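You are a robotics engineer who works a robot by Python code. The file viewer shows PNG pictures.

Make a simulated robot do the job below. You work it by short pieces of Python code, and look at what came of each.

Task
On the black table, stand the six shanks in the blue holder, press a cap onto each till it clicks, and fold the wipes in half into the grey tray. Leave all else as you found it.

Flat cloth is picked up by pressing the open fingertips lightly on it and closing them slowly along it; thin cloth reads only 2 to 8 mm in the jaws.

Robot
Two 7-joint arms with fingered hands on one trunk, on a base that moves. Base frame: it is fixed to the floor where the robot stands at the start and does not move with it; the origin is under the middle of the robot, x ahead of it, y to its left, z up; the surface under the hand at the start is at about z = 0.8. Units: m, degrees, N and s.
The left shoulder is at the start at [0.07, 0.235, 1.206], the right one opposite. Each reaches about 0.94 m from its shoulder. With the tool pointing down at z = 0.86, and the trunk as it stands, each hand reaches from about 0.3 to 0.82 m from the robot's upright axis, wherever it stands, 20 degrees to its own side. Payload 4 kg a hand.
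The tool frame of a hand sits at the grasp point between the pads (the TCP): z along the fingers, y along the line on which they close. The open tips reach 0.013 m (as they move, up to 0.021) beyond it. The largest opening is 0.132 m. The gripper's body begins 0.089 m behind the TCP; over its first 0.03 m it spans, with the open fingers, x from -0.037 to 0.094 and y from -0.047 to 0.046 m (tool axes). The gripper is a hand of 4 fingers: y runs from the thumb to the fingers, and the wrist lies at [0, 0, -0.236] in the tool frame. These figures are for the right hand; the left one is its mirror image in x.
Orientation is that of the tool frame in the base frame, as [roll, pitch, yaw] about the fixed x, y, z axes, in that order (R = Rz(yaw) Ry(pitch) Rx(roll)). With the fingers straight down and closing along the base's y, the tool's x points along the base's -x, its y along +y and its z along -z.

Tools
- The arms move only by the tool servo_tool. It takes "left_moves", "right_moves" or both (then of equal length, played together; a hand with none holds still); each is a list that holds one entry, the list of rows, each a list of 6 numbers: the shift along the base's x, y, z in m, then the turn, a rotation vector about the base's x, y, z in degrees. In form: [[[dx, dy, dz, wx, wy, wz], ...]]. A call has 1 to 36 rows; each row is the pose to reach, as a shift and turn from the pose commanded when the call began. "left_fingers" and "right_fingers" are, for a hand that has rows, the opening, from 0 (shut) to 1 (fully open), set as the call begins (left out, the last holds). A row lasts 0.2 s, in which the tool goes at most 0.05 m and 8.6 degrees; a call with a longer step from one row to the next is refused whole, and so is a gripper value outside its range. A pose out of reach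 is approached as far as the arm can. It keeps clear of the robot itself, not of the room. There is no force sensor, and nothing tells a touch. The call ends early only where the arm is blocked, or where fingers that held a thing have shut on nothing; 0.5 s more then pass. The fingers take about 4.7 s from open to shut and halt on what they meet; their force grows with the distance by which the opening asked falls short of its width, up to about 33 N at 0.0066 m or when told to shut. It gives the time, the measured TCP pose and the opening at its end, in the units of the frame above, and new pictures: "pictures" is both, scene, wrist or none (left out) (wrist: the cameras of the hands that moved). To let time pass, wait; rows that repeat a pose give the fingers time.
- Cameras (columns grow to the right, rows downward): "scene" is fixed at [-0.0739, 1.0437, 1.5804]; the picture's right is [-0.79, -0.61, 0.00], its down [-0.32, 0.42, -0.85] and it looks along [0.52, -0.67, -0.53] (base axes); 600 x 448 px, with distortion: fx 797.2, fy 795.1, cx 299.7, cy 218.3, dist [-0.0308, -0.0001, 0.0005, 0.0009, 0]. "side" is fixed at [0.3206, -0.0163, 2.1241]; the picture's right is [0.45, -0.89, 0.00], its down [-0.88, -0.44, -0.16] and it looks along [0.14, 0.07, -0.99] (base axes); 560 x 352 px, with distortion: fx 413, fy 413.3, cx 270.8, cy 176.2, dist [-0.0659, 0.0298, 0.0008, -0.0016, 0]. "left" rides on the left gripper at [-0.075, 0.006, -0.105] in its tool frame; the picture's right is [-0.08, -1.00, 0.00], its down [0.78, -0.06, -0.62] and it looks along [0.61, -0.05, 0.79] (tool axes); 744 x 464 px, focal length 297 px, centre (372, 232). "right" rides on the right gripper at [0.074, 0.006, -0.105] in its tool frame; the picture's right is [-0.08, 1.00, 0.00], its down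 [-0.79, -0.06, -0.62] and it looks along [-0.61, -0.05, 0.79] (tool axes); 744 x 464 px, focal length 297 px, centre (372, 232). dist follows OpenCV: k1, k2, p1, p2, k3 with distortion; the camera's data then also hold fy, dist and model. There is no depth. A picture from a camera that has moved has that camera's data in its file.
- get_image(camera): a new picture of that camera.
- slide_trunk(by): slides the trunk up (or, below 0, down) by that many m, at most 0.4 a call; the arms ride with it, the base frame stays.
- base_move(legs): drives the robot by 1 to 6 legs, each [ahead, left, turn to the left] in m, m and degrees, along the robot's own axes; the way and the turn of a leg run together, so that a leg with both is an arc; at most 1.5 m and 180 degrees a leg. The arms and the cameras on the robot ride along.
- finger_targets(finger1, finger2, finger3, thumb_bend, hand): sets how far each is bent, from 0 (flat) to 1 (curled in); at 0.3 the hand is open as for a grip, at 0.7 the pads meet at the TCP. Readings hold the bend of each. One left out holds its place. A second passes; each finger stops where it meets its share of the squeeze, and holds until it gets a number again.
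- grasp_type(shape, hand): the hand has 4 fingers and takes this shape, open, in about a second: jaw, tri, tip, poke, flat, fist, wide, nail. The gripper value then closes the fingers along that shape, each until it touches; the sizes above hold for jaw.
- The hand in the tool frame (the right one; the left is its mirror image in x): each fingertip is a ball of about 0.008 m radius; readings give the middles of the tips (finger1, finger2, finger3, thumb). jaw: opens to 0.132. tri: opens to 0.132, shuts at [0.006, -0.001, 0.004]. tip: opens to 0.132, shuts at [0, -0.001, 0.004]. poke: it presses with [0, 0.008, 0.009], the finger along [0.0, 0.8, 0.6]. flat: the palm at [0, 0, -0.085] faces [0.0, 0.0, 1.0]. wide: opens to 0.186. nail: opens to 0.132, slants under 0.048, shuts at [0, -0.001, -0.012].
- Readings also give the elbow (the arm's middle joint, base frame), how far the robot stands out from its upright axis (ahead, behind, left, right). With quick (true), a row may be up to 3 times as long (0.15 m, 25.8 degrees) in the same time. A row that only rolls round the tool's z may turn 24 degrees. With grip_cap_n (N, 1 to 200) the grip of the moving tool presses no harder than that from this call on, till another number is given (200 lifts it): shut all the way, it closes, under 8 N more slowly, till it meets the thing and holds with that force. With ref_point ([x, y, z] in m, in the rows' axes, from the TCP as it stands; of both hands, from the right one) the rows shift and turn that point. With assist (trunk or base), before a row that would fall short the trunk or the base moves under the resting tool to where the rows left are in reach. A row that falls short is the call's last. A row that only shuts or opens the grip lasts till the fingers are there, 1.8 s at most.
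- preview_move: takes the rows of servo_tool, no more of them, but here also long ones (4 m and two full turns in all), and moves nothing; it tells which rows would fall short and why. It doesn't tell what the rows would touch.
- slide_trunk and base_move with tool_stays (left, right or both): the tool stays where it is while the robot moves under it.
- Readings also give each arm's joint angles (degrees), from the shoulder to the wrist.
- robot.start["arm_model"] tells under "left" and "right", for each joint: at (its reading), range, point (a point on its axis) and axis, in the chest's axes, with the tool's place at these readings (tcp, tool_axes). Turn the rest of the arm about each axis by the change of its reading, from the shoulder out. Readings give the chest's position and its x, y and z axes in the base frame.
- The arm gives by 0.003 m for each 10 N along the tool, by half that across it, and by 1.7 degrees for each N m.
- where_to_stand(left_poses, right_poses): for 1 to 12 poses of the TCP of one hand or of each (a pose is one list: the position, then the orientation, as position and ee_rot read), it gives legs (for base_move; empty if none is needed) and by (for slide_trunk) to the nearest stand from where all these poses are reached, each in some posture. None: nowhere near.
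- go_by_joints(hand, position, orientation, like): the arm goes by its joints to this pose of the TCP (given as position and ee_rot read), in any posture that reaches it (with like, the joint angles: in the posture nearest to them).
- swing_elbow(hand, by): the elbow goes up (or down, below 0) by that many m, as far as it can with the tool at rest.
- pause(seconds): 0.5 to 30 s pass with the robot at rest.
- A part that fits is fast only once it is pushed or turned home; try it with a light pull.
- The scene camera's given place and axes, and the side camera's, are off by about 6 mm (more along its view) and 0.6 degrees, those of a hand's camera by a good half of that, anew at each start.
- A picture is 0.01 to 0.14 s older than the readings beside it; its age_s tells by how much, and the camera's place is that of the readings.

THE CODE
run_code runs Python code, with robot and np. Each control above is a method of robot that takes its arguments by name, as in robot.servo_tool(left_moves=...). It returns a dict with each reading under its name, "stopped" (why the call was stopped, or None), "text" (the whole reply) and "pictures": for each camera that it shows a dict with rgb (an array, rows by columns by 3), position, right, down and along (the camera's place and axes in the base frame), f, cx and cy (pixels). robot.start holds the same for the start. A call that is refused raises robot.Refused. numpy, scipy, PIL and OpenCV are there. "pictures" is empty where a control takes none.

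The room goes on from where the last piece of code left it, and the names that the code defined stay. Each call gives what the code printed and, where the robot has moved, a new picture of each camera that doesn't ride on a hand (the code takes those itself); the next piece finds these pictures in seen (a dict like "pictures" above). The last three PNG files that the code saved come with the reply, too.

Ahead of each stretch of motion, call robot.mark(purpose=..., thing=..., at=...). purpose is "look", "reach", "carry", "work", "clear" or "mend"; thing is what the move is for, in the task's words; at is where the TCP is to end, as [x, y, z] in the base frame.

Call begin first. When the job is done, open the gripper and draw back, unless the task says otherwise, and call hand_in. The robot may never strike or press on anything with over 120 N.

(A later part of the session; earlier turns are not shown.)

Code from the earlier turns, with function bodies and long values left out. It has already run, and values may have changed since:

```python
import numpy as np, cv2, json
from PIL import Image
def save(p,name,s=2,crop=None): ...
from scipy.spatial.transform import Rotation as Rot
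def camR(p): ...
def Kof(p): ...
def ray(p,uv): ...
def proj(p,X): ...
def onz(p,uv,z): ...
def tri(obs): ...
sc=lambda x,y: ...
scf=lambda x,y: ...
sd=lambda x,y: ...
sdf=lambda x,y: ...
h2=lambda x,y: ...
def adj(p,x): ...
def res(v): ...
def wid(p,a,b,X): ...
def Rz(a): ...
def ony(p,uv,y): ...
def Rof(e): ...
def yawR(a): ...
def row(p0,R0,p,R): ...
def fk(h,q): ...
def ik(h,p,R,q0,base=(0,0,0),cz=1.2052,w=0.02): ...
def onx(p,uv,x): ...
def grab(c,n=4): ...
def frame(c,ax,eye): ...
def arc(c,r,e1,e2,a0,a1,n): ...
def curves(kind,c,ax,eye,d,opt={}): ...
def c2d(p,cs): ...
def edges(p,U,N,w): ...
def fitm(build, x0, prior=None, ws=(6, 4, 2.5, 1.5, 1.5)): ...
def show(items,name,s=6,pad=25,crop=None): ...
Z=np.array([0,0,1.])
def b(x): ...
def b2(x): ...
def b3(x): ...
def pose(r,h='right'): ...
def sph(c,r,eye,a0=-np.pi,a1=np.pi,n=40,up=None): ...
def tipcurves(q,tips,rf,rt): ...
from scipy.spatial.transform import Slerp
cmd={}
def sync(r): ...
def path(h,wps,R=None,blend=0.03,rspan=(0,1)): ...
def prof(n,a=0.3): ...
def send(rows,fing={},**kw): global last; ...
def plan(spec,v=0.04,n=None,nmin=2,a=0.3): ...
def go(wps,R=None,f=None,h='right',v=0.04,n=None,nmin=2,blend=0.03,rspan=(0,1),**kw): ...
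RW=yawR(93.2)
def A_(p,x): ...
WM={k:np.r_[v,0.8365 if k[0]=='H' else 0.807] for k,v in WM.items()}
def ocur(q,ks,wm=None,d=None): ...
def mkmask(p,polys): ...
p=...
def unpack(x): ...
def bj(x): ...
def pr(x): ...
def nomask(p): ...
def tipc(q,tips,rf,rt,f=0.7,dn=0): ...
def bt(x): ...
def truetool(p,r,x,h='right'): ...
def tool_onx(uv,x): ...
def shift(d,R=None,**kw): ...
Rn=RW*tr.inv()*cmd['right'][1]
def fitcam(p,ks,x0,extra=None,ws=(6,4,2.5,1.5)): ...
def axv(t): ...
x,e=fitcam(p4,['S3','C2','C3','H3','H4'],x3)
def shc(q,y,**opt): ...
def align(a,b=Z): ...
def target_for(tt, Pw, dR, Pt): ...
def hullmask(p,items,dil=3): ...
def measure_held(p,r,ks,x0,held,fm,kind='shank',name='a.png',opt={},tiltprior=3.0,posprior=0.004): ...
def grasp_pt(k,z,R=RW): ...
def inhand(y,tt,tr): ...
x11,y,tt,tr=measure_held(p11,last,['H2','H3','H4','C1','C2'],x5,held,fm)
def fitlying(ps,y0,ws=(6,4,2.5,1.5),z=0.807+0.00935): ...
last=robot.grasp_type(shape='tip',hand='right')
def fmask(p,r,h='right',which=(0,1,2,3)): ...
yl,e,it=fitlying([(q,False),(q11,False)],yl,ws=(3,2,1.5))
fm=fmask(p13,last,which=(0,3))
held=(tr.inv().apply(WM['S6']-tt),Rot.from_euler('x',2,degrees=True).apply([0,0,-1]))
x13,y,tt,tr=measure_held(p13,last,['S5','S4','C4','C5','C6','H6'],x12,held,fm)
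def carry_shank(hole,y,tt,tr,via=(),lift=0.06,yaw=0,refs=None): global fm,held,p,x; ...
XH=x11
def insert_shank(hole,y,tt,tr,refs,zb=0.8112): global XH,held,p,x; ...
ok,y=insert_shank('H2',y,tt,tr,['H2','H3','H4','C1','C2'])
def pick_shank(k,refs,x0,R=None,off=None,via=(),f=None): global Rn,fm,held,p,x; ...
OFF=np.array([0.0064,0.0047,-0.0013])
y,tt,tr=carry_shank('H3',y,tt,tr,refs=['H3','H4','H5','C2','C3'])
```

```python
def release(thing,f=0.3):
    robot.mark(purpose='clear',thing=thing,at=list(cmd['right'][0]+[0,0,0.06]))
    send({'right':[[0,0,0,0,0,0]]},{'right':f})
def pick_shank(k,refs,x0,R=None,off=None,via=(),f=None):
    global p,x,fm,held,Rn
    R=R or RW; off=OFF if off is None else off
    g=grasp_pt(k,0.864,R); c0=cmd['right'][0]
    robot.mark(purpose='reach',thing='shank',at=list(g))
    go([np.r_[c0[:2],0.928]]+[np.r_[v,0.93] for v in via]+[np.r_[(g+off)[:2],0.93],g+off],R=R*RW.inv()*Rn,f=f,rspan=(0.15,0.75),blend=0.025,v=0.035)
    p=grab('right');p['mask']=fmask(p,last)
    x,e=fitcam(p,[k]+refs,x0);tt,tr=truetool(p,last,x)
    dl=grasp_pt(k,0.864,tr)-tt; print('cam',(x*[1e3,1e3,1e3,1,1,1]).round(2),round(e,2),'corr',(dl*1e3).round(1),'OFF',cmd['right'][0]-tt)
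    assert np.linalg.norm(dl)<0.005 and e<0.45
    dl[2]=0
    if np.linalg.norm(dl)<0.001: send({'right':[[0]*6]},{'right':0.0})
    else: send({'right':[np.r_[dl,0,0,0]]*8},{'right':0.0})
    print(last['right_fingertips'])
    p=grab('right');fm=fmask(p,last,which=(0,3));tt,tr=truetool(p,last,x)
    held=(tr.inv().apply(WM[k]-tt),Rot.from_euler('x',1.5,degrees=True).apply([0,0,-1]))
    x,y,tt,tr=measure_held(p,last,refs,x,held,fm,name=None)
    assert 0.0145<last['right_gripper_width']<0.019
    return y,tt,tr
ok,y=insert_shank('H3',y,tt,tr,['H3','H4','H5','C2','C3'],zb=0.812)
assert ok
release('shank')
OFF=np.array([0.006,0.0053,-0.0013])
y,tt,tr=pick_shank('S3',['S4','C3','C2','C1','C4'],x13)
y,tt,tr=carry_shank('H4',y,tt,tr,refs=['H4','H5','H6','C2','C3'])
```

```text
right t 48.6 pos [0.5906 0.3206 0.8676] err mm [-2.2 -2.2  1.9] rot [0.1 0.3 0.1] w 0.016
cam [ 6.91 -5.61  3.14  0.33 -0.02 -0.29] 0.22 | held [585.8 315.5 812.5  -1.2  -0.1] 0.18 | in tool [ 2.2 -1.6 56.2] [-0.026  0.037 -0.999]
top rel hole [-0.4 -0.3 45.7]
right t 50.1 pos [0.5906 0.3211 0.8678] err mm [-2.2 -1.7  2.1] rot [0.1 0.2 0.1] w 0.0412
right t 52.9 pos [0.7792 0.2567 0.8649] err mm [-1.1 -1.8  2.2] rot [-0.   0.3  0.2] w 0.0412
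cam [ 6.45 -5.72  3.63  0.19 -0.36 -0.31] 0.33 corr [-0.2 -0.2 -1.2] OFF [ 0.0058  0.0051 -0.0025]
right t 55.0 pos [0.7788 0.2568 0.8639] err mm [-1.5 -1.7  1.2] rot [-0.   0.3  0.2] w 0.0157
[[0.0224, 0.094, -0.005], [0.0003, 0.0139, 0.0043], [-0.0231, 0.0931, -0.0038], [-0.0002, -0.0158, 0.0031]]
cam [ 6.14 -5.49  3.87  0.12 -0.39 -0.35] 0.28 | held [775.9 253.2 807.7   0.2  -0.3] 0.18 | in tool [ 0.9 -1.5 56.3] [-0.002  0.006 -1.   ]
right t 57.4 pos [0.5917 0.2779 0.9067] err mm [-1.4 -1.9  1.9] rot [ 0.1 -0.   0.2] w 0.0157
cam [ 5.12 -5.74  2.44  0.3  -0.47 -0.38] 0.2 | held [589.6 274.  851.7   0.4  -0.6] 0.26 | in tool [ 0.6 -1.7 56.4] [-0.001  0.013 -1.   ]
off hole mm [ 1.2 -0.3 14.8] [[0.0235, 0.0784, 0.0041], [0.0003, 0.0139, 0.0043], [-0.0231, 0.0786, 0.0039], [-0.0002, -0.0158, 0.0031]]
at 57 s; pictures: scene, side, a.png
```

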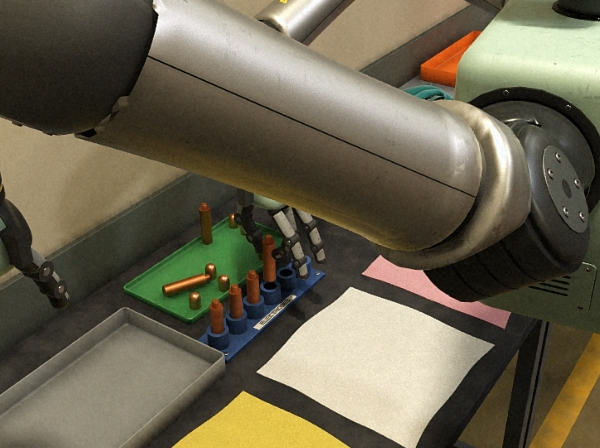

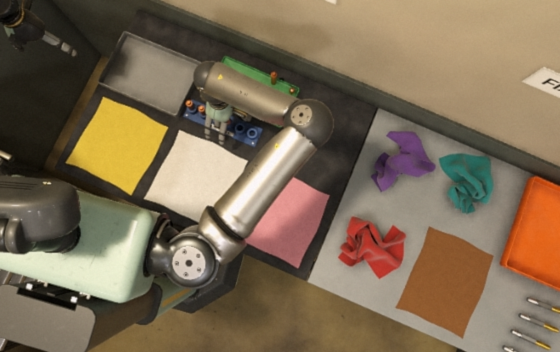

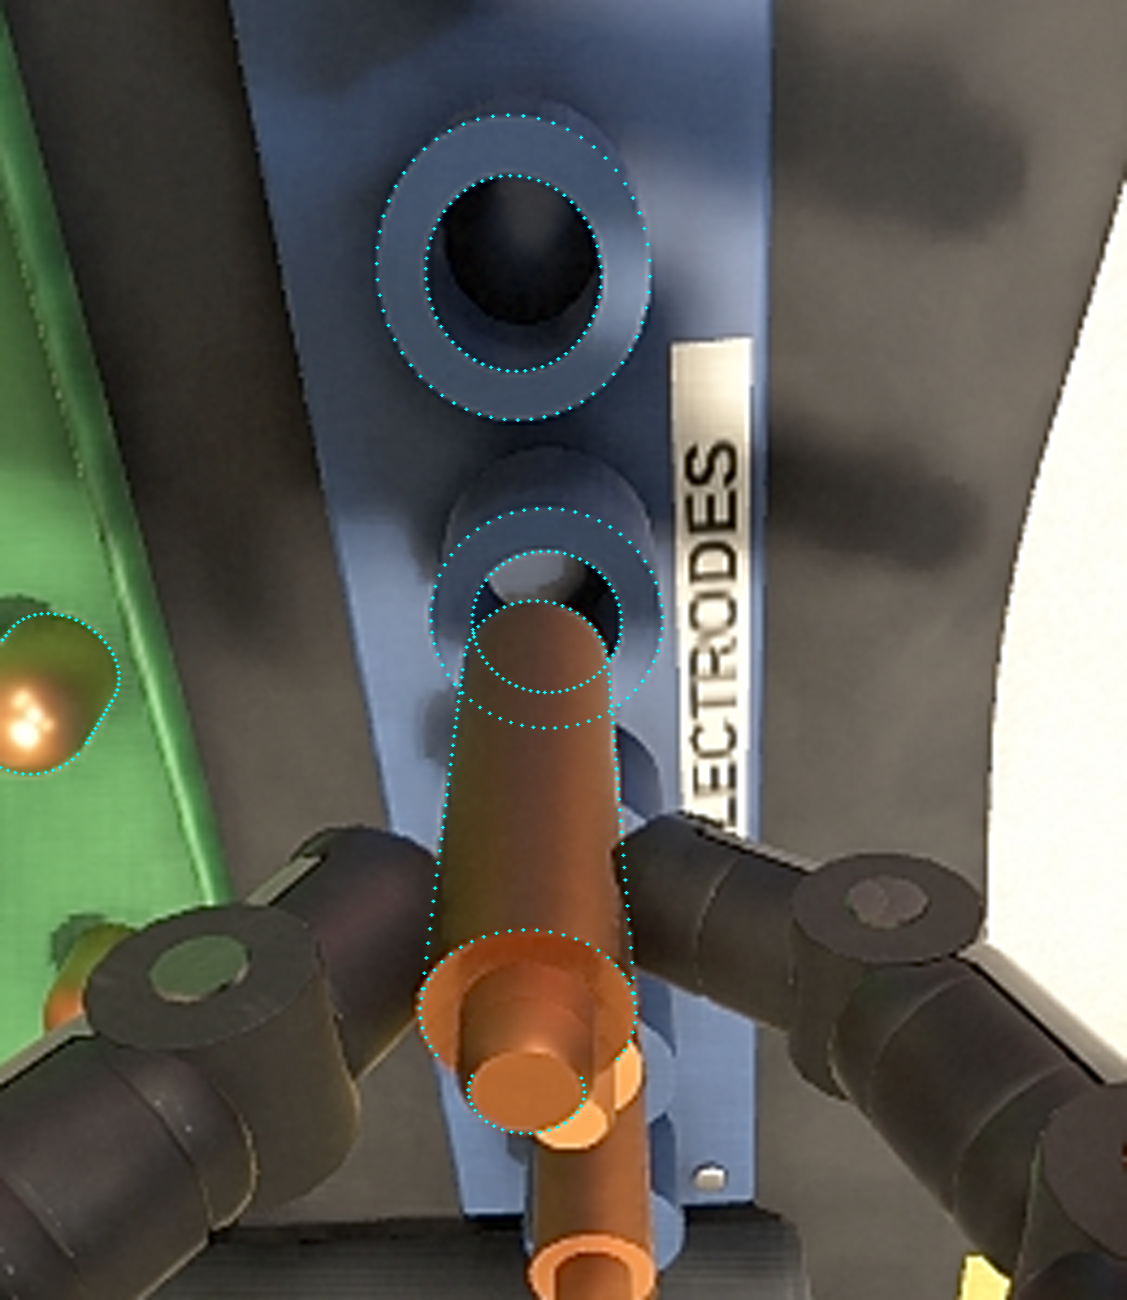

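```python
ok,y=insert_shank('H4',y,tt,tr,['H4','H5','H6','C2','C3'],zb=0.812)
assert ok
release('shank',0.28)
y,tt,tr=pick_shank('S4',['C3','C4','C5','C6'],np.array([0.0045,-0.006,0.004,0.1,-0.2,-0.2]),R=yawR(58))
y,tt,tr=carry_shank('H5',y,tt,tr,refs=['H5','H6','C4','C3','C2'],yaw=35)
```

```text
right t 59.3 pos [0.5906 0.2787 0.8674] err mm [-1.9 -1.8  2.2] rot [0.  0.1 0.2] w 0.0157
cam [ 5.75 -5.44  2.7   0.3  -0.42 -0.34] 0.23 | held [587.5 272.6 812.6  -1.5  -0. ] 0.2 | in tool [ 2.7 -1.6 56.2] [-0.024  0.013 -1.   ]
top rel hole [-1.   0.1 45.7]
right t 61.0 pos [0.5908 0.2791 0.867 ] err mm [-1.7 -1.4  1.8] rot [0.  0.1 0.2] w 0.0378
right t 64.0 pos [0.7916 0.2116 0.8645] err mm [-1.  -2.4  1.8] rot [-0.1  0.2  0.1] w 0.0378
cam [ 3.96 -6.62  2.9  -0.05 -0.19 -0.26] 0.24 corr [-0.6 -0.  -0.5] OFF [ 0.0054  0.0053 -0.0018]
right t 66.0 pos [0.7916 0.2116 0.8642] err mm [-1.  -2.4  1.5] rot [-0.1  0.2  0.1] w 0.0157
[[0.0231, 0.0903, -0.0036], [0.0005, 0.0137, 0.0044], [-0.0229, 0.0878, -0.0013], [0.0004, -0.0159, 0.0032]]
cam [ 4.06 -7.06  2.73  0.13 -0.21 -0.25] 0.2 | held [787.7 207.6 807.9   0.2  -0.5] 0.15 | in tool [ 0.6 -0.8 56.4] [ 0.007 -0.    -1.   ]
right t 68.4 pos [0.5941 0.2355 0.906 ] err mm [-1.6 -2.   1.4] rot [ 0.2  0.2 -0. ] w 0.0157
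cam [ 5.32 -5.97  2.8   0.32 -0.46 -0.27] 0.18 | held [591.6 231.7 850.    0.4  -0.3] 0.21 | in tool [ 0.3 -1.5 57. ] [ 0.004  0.01  -1.   ]
off hole mm [ 0.7  0.5 13.2] [[0.0232, 0.0853, 0.0009], [-0.0001, 0.0143, 0.0048], [-0.0234, 0.0847, 0.0017], [0.0004, -0.0159, 0.0032]]
at 68 s; pictures: scene, side, a.png
```

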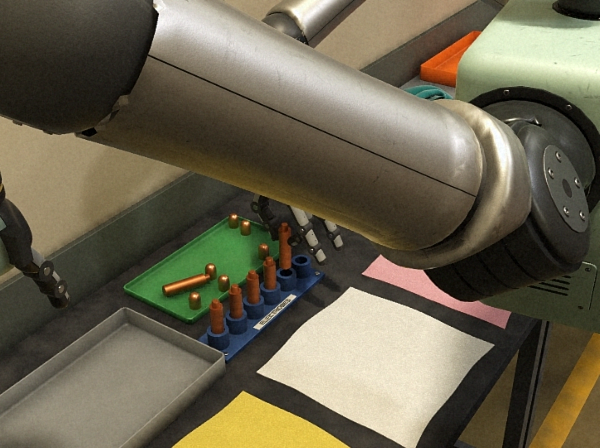

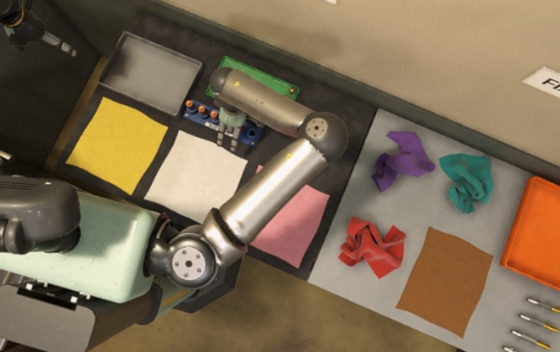

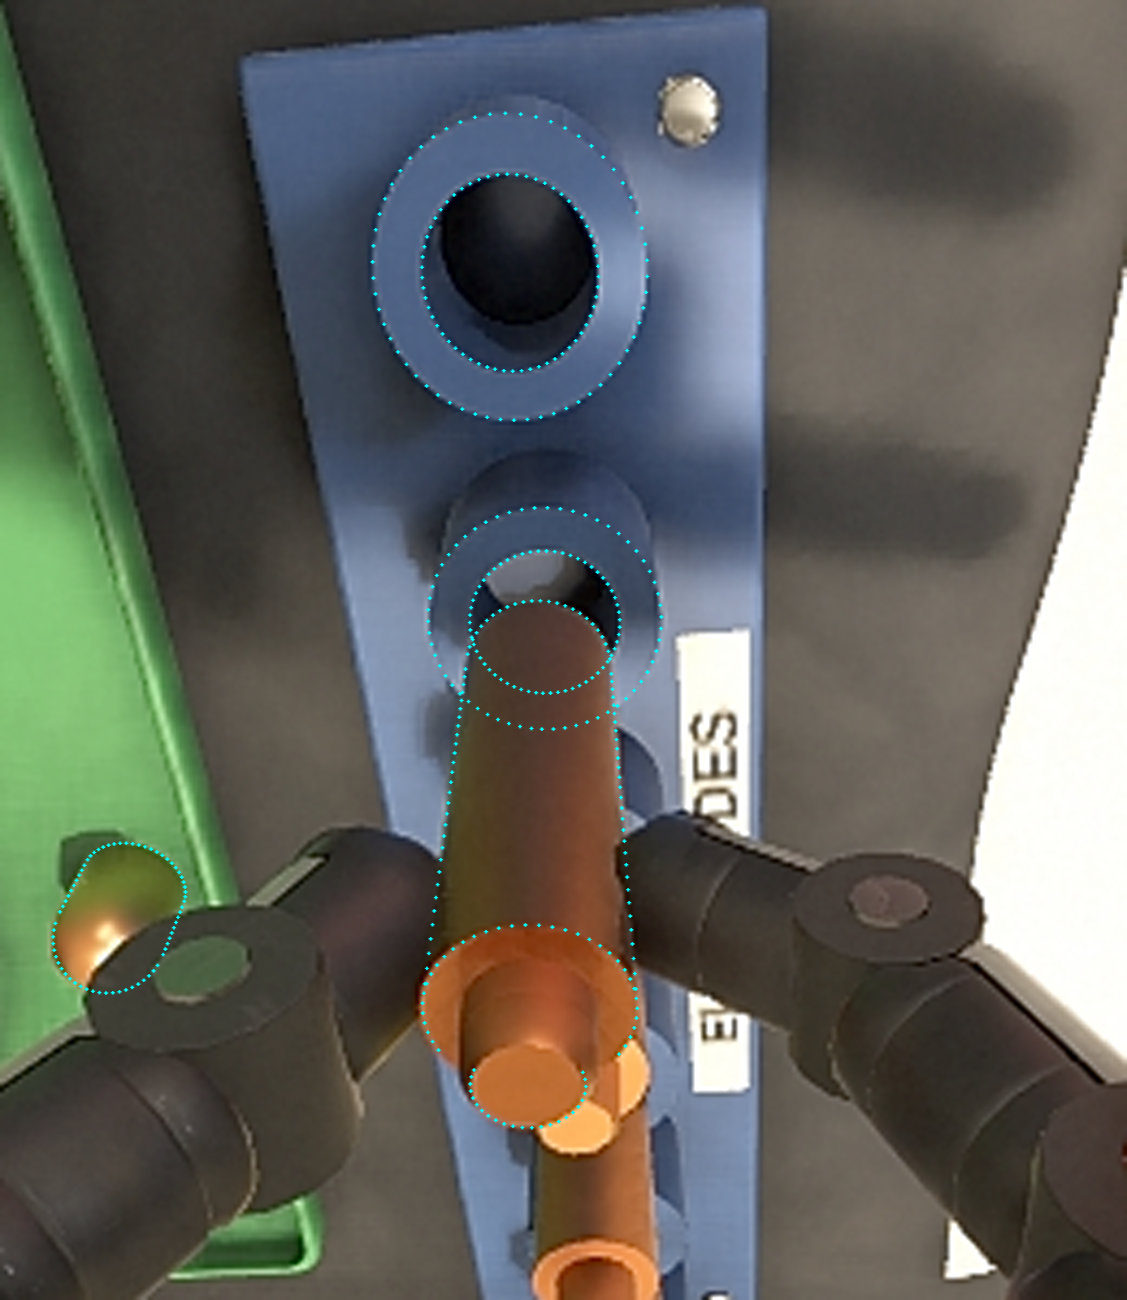

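```python
ok,y=insert_shank('H5',y,tt,tr,['H5','H6','C4','C3','C2'],zb=0.812)
assert ok
release('shank',0.27)
dv=np.array([np.cos(yl[2]),np.sin(yl[2]),0]); G=np.r_[yl[:2],0.8164]+dv*0.055; RL=yawR(np.degrees(yl[2])+180)
def Rhor(psi,el=0):
    z=np.array([np.cos(np.radians(psi))*np.cos(np.radians(el)),np.sin(np.radians(psi))*np.cos(np.radians(el)),-np.sin(np.radians(el))]); yv=np.cross(z,Z);yv/=np.linalg.norm(yv); return Rot.from_matrix(np.c_[np.cross(yv,z),yv,z])
p0,R0=cmd['right']; B=(0.0978,0.3193,12.3)
for psi in (0,30,60,90):
    Rh=Rhor(psi); sl=Slerp([0,1],Rot.concatenate([RL,Rh])); P1=G+[0,0,0.15]; P2=WM['H6']+[0,0,0.075]
    rows=[row(p0,R0,G+[0,0,0.1],RL),row(p0,R0,G,RL),row(p0,R0,P1,RL)]+[row(p0,R0,P1+(P2+[0,0,0.05]-P1)*u,sl(u)) for u in (0.25,0.5,0.75,1)]+[row(p0,R0,P2-[0,0,0.04],Rh)]
    print(psi,np.degrees((Rh*RL.inv()).magnitude()),robot.preview_move(right_moves=[rows])['text'].split('\n')[0])
    q_,e=ik('right',P2,Rh,last['right_joint angles'],B,1.276);print(q_.round(0),e,(Rz(12.3).apply(fk('right',q_)[2][[3,5]])+[0.1,0.32,1.276]).round(3).tolist())
```

```text
right t 70.2 pos [0.594  0.2354 0.8686] err mm [-1.3 -2.1  2. ] rot [-0.2  0.  -0. ] w 0.0157
cam [ 5.87 -5.81  2.9   0.38 -0.43 -0.24] 0.2 | held [590.8 229.9 812.9  -1.   -0.1] 0.2 | in tool [ 1.7 -1.4 56.8] [-0.009  0.009 -1.   ]
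top rel hole [-0.3 -0.1 46.1]
right t 71.9 pos [0.5939 0.2352 0.8692] err mm [-1.4 -2.3  2.6] rot [-0.2  0.  -0.1] w 0.037
0 134.63685851079126 right hand would fall short: row 6, 7, 8 (row 6: joint 3, 5 at its end (1 is at the shoulder); short by 0.023 m and 18.0 degrees; another posture of the arm reaches the last pose; with assist the robot looks for a place from which the rows are in reach)
[  84.   30. -147.  128.  -30. -115.  -96.] 39.74252128865544 [[0.546, 0.012, 1.217], [0.379, 0.185, 0.961]]
30 154.6917256830165 right hand would fall short: row 6, 7, 8 (row 6: joint 3, 5 at its end (1 is at the shoulder); short by 0.037 m and 32.0 degrees; another posture of the arm reaches the last pose; with assist the robot looks for a place from which the rows are in reach)
[  85.   31. -147.  130.  -77. -115.  -61.] 59.21805379551383 [[0.546, 0.005, 1.225], [0.392, 0.123, 0.984]]
60 175.69122475630456 right hand would fall short: row 6, 7, 8 (row 6: joint 3, 5 at its end (1 is at the shoulder); short by 0.045 m and 45.0 degrees; another posture of the arm reaches the last pose; with assist the robot looks for a place from which the rows are in reach)
[  86.   29. -147.  133.  -84. -115.  -61.] 118.67753747517149 [[0.55, 0.018, 1.231], [0.388, 0.124, 1.001]]
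90 163.15835774742348 right hand would fall short: row 7, 8 (row 7: joint 4 at its end (1 is at the shoulder); short by 0.017 m and 122.0 degrees; another posture of the arm reaches the last pose; with assist the robot looks for a place from which the rows are in reach)
[  87.   26. -147.  137.  -84. -115.  -69.] 193.0652796825088 [[0.554, 0.034, 1.236], [0.375, 0.131, 1.015]]
at 72 s; pictures: scene, side, a.png
```

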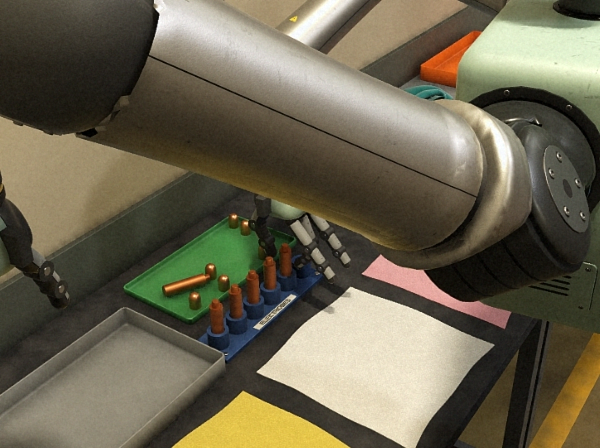

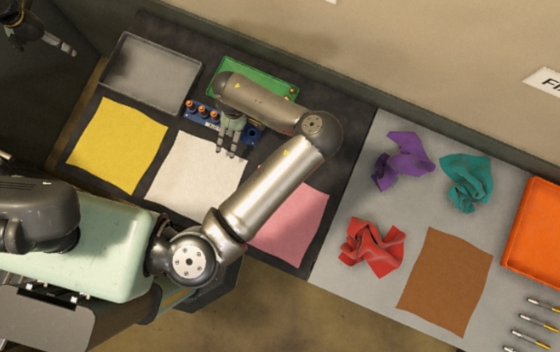

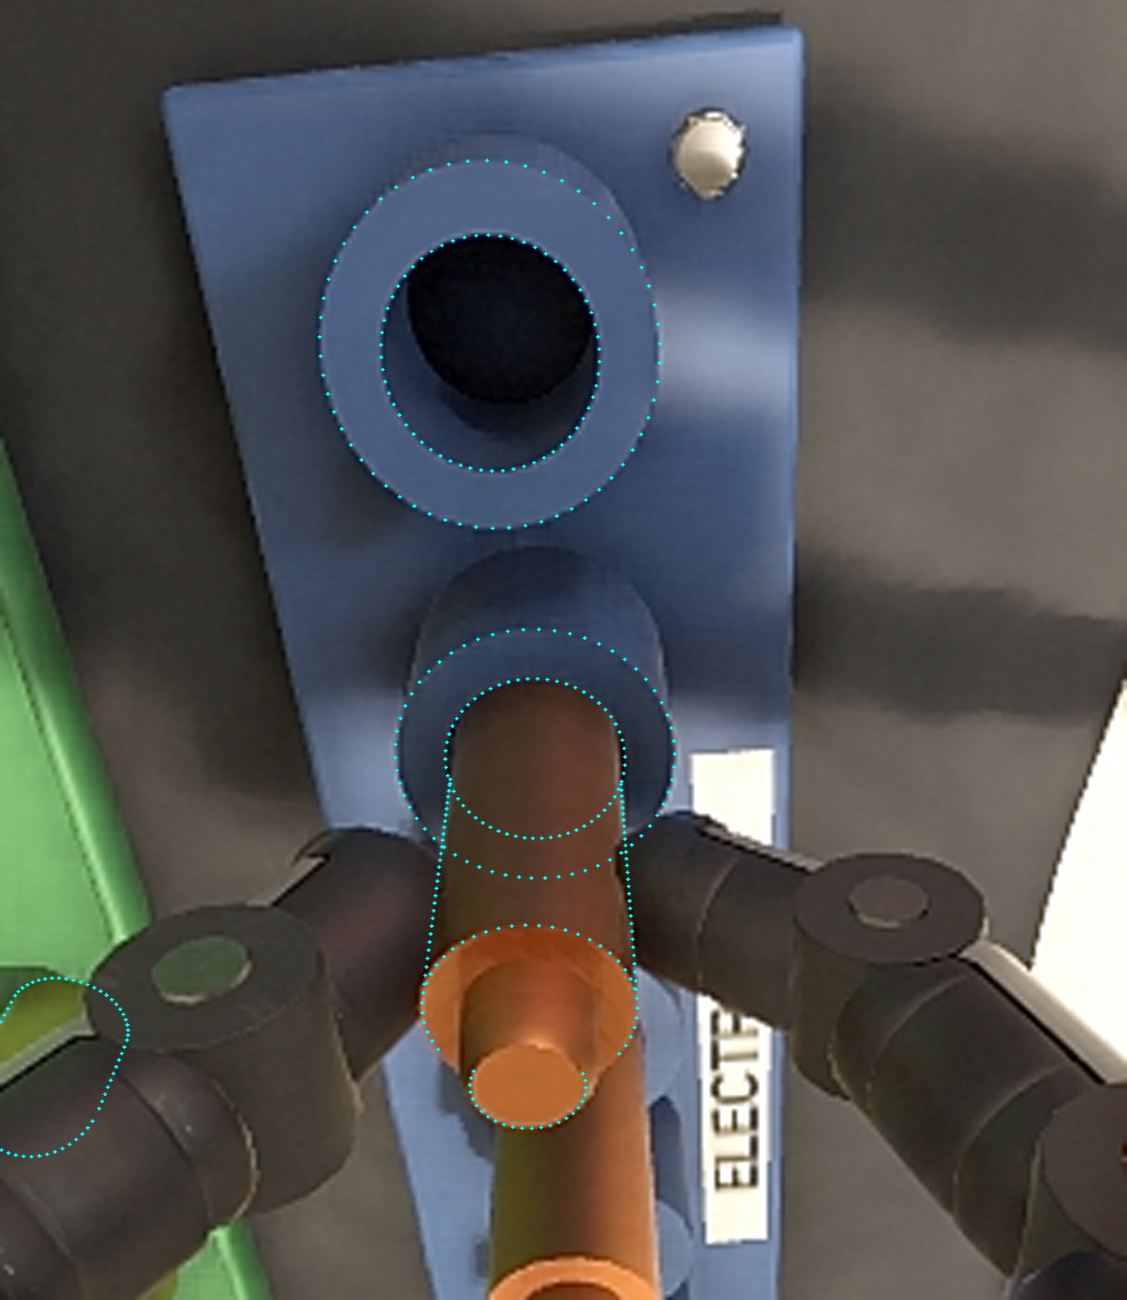

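```python
def Rtilt(th,al): return yawR(th)*Rot.from_euler('y',al,degrees=True)   # al>0: fingers swing toward the camera side, camera goes up
print(Rtilt(180,90).as_matrix().round(2),Rhor(0).as_matrix().round(2))
th0=np.degrees(yl[2])+180
for dzt in (0,0.07,0.15):
  for th,al in [(150,90),(180,90),(210,90),(240,90),(-90,90),(-60,90),(180,60),(210,60),(240,60),(66,90),(20,90)]:
    P1=G+[0,0,0.15]; P2=WM['H6']+[0,0,0.075+dzt]
    rows=[row(p0,R0,P1,RL)]+[row(p0,R0,P1+(P2+[0,0,0.05]-P1)*u,Rtilt(th0+(th-th0)*min(1,u*1.5),al*max(0,(u-0.3)/0.7))) for u in np.linspace(0.125,1,8)]+[row(p0,R0,P2-[0,0,0.04],Rtilt(th,al))]
    print(dzt,th,al,robot.preview_move(right_moves=[rows])['text'].split('\n')[0][:210])
```

```text
[[ 0. -0.  1.]
 [ 0. -1. -0.]
 [ 1.  0. -0.]] [[ 0.  0.  1.]
 [ 0. -1.  0.]
 [ 1.  0.  0.]]
0 150 90 right hand would fall short: row 8, 9, 10 (row 8: joint 2, 3, 5 at its end (1 is at the shoulder); short by 0.019 m and 14.0 degrees; another posture of the arm reaches the last pose; with assist the robot look
0 180 90 right hand would fall short: row 7, 8, 9, 10 (row 7: joint 3, 5 at its end (1 is at the shoulder); short by 0.007 m and 5.0 degrees; another posture of the arm reaches the last pose; with assist the robot looks
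0 210 90 right hand would fall short: row 7, 8, 9, 10 (row 7: joint 3, 7 at its end (1 is at the shoulder); short by 0.008 m and 6.0 degrees; another posture of the arm reaches the last pose; with assist the robot looks
0 240 90 right hand would fall short: row 7, 8, 9, 10 (row 7: joint 7 at its end (1 is at the shoulder); short by 0.02 m and 21.0 degrees; another posture of the arm reaches the last pose; with assist the robot looks fo
0 -90 90 right hand would fall short: row 7, 8, 9, 10 (row 7: joint 3, 7 at its end (1 is at the shoulder); short by 0.005 m and 46.0 degrees; another posture of the arm reaches the last pose; with assist the robot look
0 -60 90 every row is in reach
0 180 60 right hand would fall short: row 9, 10 (row 9: joint 3, 4, 5 at its end (1 is at the shoulder); short by 0.021 m and 11.0 degrees; another posture of the arm reaches the last pose; with assist the robot looks f
0 210 60 right hand would fall short: row 9, 10 (row 9: joint 3, 4, 7 at its end (1 is at the shoulder); short by 0.022 m and 11.0 degrees; another posture of the arm reaches the last pose; with assist the robot looks f
0 240 60 right hand would fall short: row 7, 8, 9, 10 (row 7: joint 7 at its end (1 is at the shoulder); short by 0.006 m and 4.0 degrees; another posture of the arm reaches the last pose; with assist the robot looks fo
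0 66 90 right hand would fall short: row 6, 7, 8, 9, 10 (row 6: joint 3, 5 at its end (1 is at the shoulder); short by 0.005 m and 5.0 degrees; no clear posture reaches the last pose from here; it does with the base 0.
0 20 90 right hand would fall short: row 6, 7, 8, 9, 10 (row 6: joint 3, 5 at its end (1 is at the shoulder); short by 0.009 m and 9.0 degrees; no clear posture reaches the last pose from here; it does with the base 0.
0.07 150 90 right hand would fall short: row 8, 9, 10 (row 8: the arm would meet the robot's body; short by 0.019 m and 13.0 degrees; another posture of the arm reaches the last pose; with assist the robot looks for a plac
0.07 180 90 right hand would fall short: row 7, 8, 9, 10 (row 7: joint 3, 4, 5 at its end (1 is at the shoulder); short by 0.005 m and 3.0 degrees; another posture of the arm reaches the last pose; with assist the robot lo
0.07 210 90 right hand would fall short: row 7, 8, 9, 10 (row 7: joint 4 at its end (1 is at the shoulder); short by 0.014 m and 12.0 degrees; another posture of the arm reaches the last pose; with assist the robot looks f
0.07 240 90 right hand would fall short: row 7, 8, 9, 10 (row 7: joint 3, 7 at its end (1 is at the shoulder); short by 0.017 m and 16.0 degrees; another posture of the arm reaches the last pose; with assist the robot look
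0.07 -90 90 right hand would fall short: row 7, 8, 9, 10 (row 7: joint 7 at its end (1 is at the shoulder); short by 0.003 m and 42.0 degrees; another posture of the arm reaches the last pose; with assist the robot looks f
0.07 -60 90 every row is in reach
0.07 180 60 right hand would fall short: row 8, 9, 10 (row 8: joint 4, 5 at its end (1 is at the shoulder); short by 0.015 m and 7.0 degrees; another posture of the arm reaches the last pose; with assist the robot looks fo
0.07 210 60 right hand would fall short: row 8, 9, 10 (row 8: joint 4 at its end (1 is at the shoulder); short by 0.017 m and 8.0 degrees; another posture of the arm reaches the last pose; with assist the robot looks for a
0.07 240 60 right hand would fall short: row 8, 9, 10 (row 8: joint 3, 7 at its end (1 is at the shoulder); short by 0.023 m and 12.0 degrees; another posture of the arm reaches the last pose; with assist the robot looks f
0.07 66 90 right hand would fall short: row 6, 7, 8, 9, 10 (row 6: joint 3, 5 at its end (1 is at the shoulder); short by 0.007 m and 6.0 degrees; no clear posture reaches the last pose from here; it does with the base 0.
0.07 20 90 right hand would fall short: row 6, 7, 8, 9, 10 (row 6: joint 3, 5 at its end (1 is at the shoulder); short by 0.014 m and 11.0 degrees; no clear posture reaches the last pose from here; it does with the base 0
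0.15 150 90 right hand would fall short: row 8, 9, 10 (row 8: the arm would meet the robot's body; short by 0.019 m and 11.0 degrees; another posture of the arm reaches the last pose; with assist the robot looks for a plac
0.15 180 90 right hand would fall short: row 7, 8, 9, 10 (row 7: joint 4, 5 at its end (1 is at the shoulder); short by 0.016 m and 10.0 degrees; another posture of the arm reaches the last pose; with assist the robot look
0.15 210 90 right hand would fall short: row 7, 8, 9, 10 (row 7: joint 4 at its end (1 is at the shoulder); short by 0.025 m and 18.0 degrees; another posture of the arm reaches the last pose; with assist the robot looks f
0.15 240 90 right hand would fall short: row 7, 8, 9, 10 (row 7: joint 7 at its end (1 is at the shoulder); short by 0.014 m and 11.0 degrees; another posture of the arm reaches the last pose; with assist the robot looks f
0.15 -90 90 right hand would fall short: row 7, 8, 9, 10 (row 7: joint 3, 7 at its end (1 is at the shoulder); short by 0.003 m and 34.0 degrees; another posture of the arm reaches the last pose; with assist the robot look
0.15 -60 90 every row is in reach
0.15 180 60 right hand would fall short: row 8, 9, 10 (row 8: joint 4, 5 at its end (1 is at the shoulder); short by 0.025 m and 10.0 degrees; the last pose is in reach with the trunk moved by 0.1 m; with assist the robot 
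0.15 210 60 right hand would fall short: row 8, 9, 10 (row 8: joint 4 at its end (1 is at the shoulder); short by 0.027 m and 11.0 degrees; the last pose is in reach with the trunk moved by 0.1 m; with assist the robot loo
0.15 240 60 right hand would fall short: row 8, 9, 10 (row 8: joint 7 at its end (1 is at the shoulder); short by 0.011 m and 4.0 degrees; another posture of the arm reaches the last pose; with assist the robot looks for a
0.15 66 90 right hand would fall short: row 6, 7, 8, 9, 10 (row 6: joint 3, 5 at its end (1 is at the shoulder); short by 0.013 m and 8.0 degrees; no clear posture reaches the last pose from here; it does with the base 0.
0.15 20 90 right hand would fall short: row 6, 7, 8, 9, 10 (row 6: joint 3, 5 at its end (1 is at the shoulder); short by 0.02 m and 14.0 degrees; no clear posture reaches the last pose from here; it does with the base 0.
at 72 s; pictures: scene, side
```

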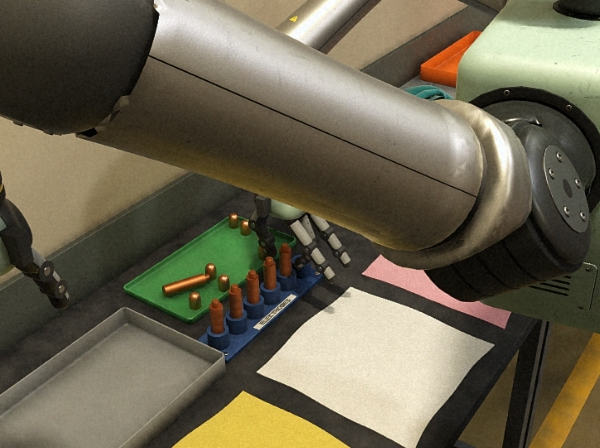

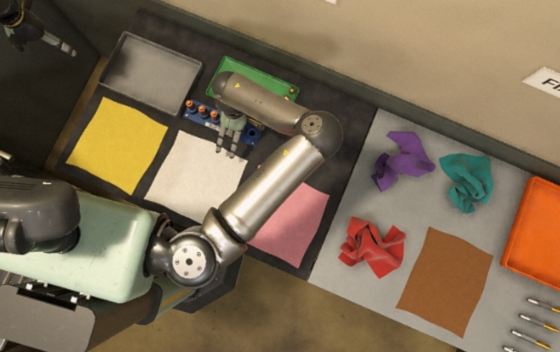

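```python
B=(0.0978,0.3193,12.3)
q_=np.array(last['right_joint angles'],float)
P1=G+[0,0,0.15]; P2=WM['H6']+[0,0,0.075]
for u in np.linspace(0,1,13):
    q_,e=ik('right',P1+(P2-P1)*u-[0,0,0.035*(u==1)],Rtilt(th0+(-60-th0)*min(1,u*1.5),90*max(0,(u-0.3)/0.7)),q_,B,1.276)
    if u in(0.5,1): print(q_.round(0),round(e,1),(Rz(12.3).apply(fk('right',q_)[2][[3,4,5]])+[0.1,0.32,1.276]).round(3).tolist())
G=np.r_[yl[:2],0.8164]+dv*0.052
g=np.r_[G[:2],0.8215]+RL.apply([0,0.001,0]); c0=cmd['right'][0]
robot.mark(purpose='mend',thing='shank',at=list(g))
go([np.r_[c0[:2],0.93],np.r_[(g+OFF)[:2],0.935],g+OFF+[0,0,0.075]],R=RL*RW.inv()*Rn,rspan=(0.15,0.85),blend=0.025,v=0.035)
p=grab('right');p['mask']=fmask(p,last)
x,e=fitcam(p,['C1','C2','C3','H6'],np.array([0.0048,-0.0062,0.0033,0.1,-0.3,-0.3]));q=A_(p,x);print(x,e)
yl,e,it=fitlying([(q,False)],yl,ws=(3,2,1.5));print(yl,np.degrees(yl[2]),e)
tt,tr=truetool(p,last,x);print('OFF',cmd['right'][0]-tt,np.degrees((tr*RL.inv()).as_rotvec()))
show(ocur(q,['C1','C2','C3'])+it,'a.png',crop=(150,0,744,400))
```

```text
[ 103.   31. -124.   80.  -66.   41.   90.] 0.0 [[0.548, 0.017, 1.331], [0.724, 0.212, 1.228], [0.743, 0.202, 1.152]]
[  62.   46. -111.   56.  -20.   95.  114.] 0.0 [[0.483, -0.076, 1.144], [0.681, -0.027, 0.948], [0.712, -0.017, 0.877]]
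right t 74.2 pos [0.7152 0.3204 0.8968] err mm [-2.  -2.5  1.6] rot [-0.   0.2 -0.1] w 0.037
[ 0.0041 -0.0064  0.0016  0.1467 -0.2926 -0.2754] 0.2555708235832885
[ 0.7341  0.3651 -1.9879] -113.89610055215033 0.1856494399635821
OFF [ 0.0064  0.006  -0.003 ] [ 0.0803 -0.1991 -0.1905]
at 74 s; pictures: scene, side, a.png
```

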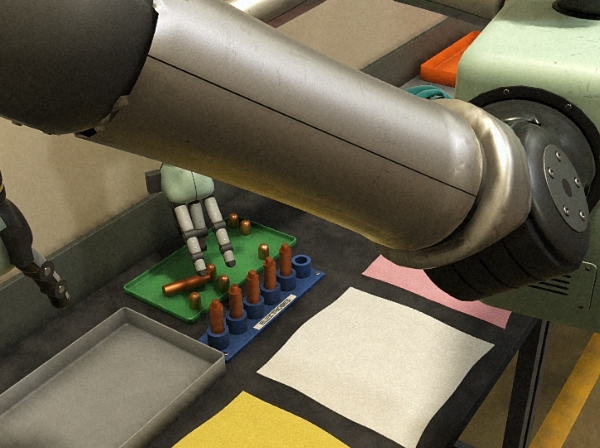

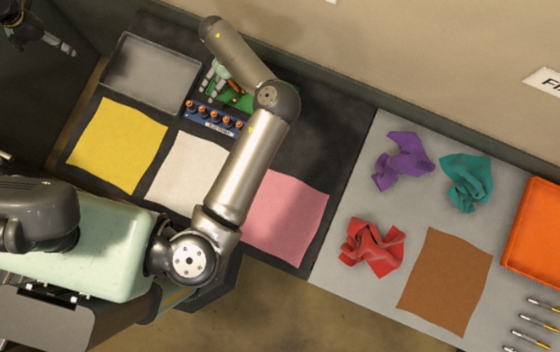

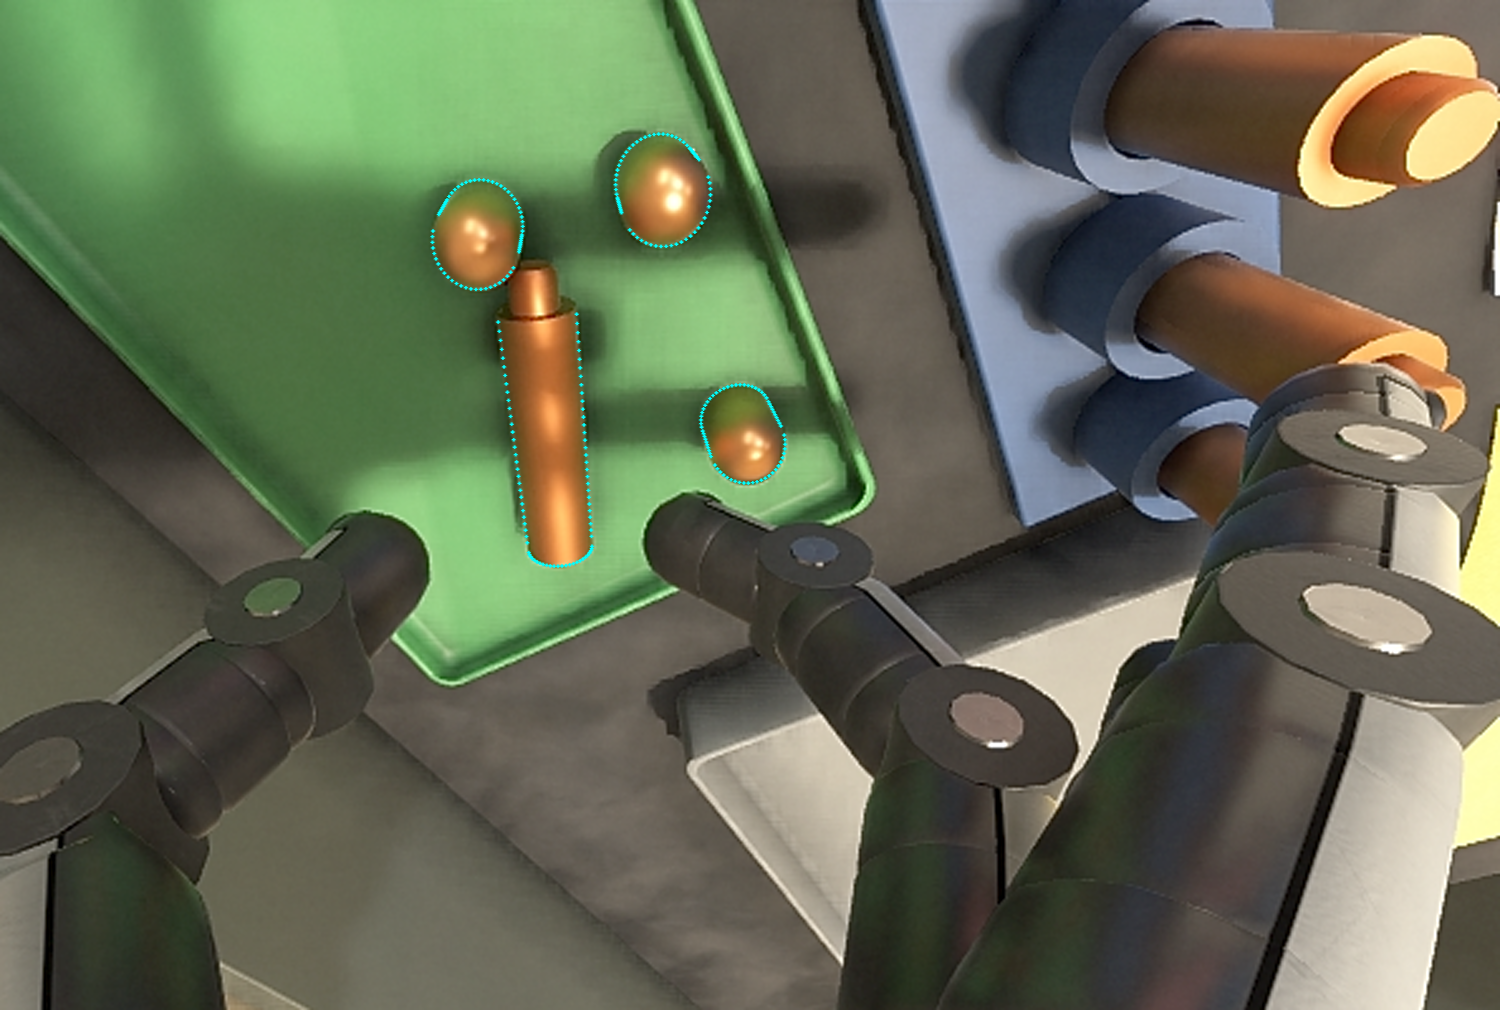

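```python
G=np.r_[yl[:2],0.8164]+dv*0.052
g=np.r_[G[:2],0.8215]+RL.apply([0,0.001,0]); dl=g-tt; dl[2]+=0.0005; c0=cmd['right'][0]
go([c0+[dl[0],dl[1],-0.02],c0+dl],v=0.02,blend=0.012)
p=grab('right');p['mask']=fmask(p,last)
x,e=fitcam(p,['C1','C2','C3'],x);q=A_(p,x);print(x,e)
tt,tr=truetool(p,last,x);print('G in tool',tr.inv().apply(G-tt)*1e3,last['right_fingertips'])
show(ocur(q,['C1','C2','C3'])+fitlying([(q,False)],yl,ws=(2,))[2],'a.png',crop=(150,0,744,400))
```

```text
right t 75.6 pos [0.7169 0.3226 0.8209] err mm [-1.6 -1.3  1.9] rot [-0.   0.2 -0. ] w 0.037
[ 0.0045 -0.009   0.0012  1.6759 -0.2597 -0.8328] 0.3576142160846229
G in tool [ 1.6266 -1.4106  6.5693] [[0.023, 0.1016, -0.0129], [0.0, 0.0253, 0.0051], [-0.0227, 0.1016, -0.0119], [0.0002, -0.0285, 0.0033]]
at 76 s; pictures: scene, side, a.png
```

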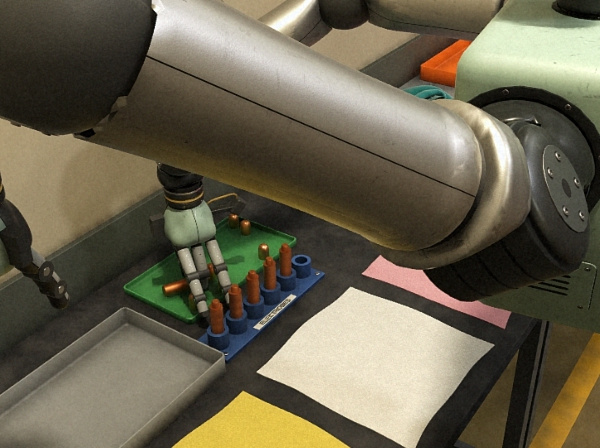

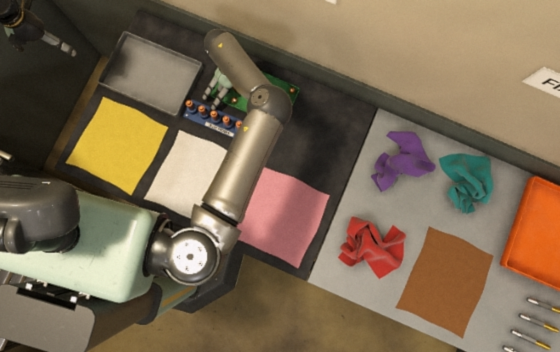

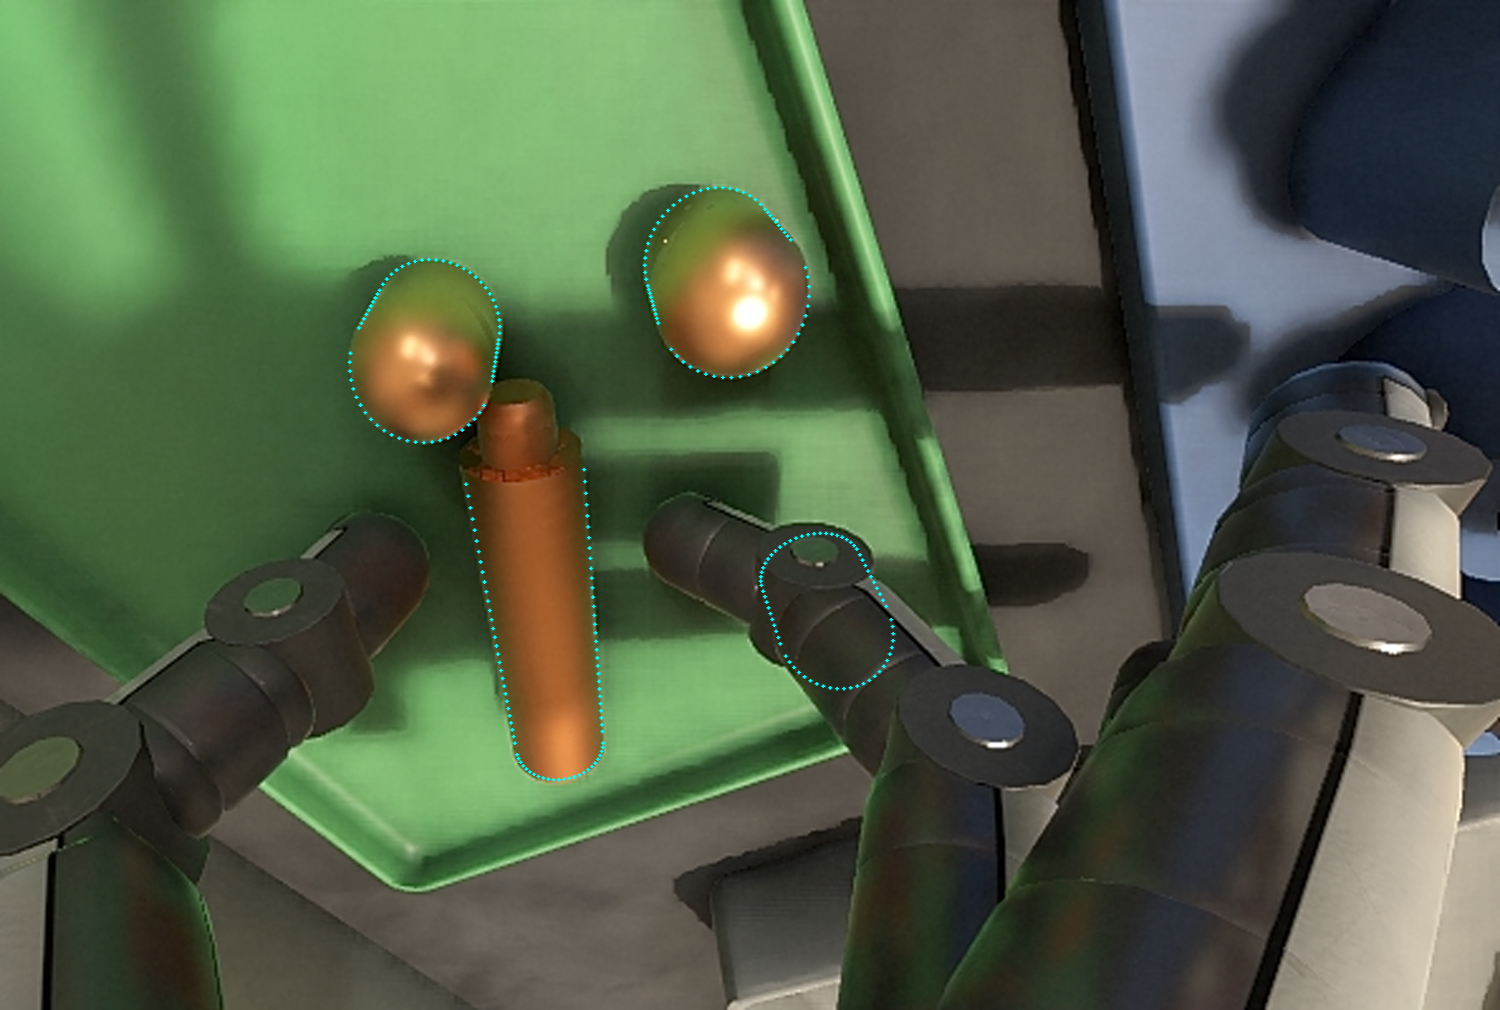

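```python
send({'right':[[0,0,-0.0008,0,0,0]]*8},{'right':0.0},grip_cap_n=22)
print(last['right_fingertips'])
assert 0.0145<last['right_gripper_width']<0.019
pL=grab('right');lastL=last
shift([0,0,0.10],v=0.03)
print(last['right_fingertips'])
p=grab('right');Image.fromarray(np.hstack([cv2.resize(z['rgb'][120:340,260:500],None,fx=3,fy=3,interpolation=cv2.INTER_CUBIC) for z in (pL,p)])).save('a.png')
```

```text
right t 78.7 pos [0.7164 0.3224 0.8199] err mm [-2.1 -1.5  1.7] rot [0.1 0.2 0.1] w 0.0168
[[0.0225, 0.0787, 0.0023], [-0.0001, 0.0122, 0.0036], [-0.0236, 0.0862, 0.0004], [-0.0004, -0.0175, 0.002]]
right t 80.2 pos [0.7171 0.3227 0.92  ] err mm [-1.4 -1.2  1.8] rot [-0.   0.2 -0. ] w 0.0168
[[0.0232, 0.0776, 0.0033], [-0.0001, 0.0122, 0.0036], [-0.0231, 0.0774, 0.0039], [-0.0004, -0.0175, 0.002]]
at 80 s; pictures: scene, side, a.png
```

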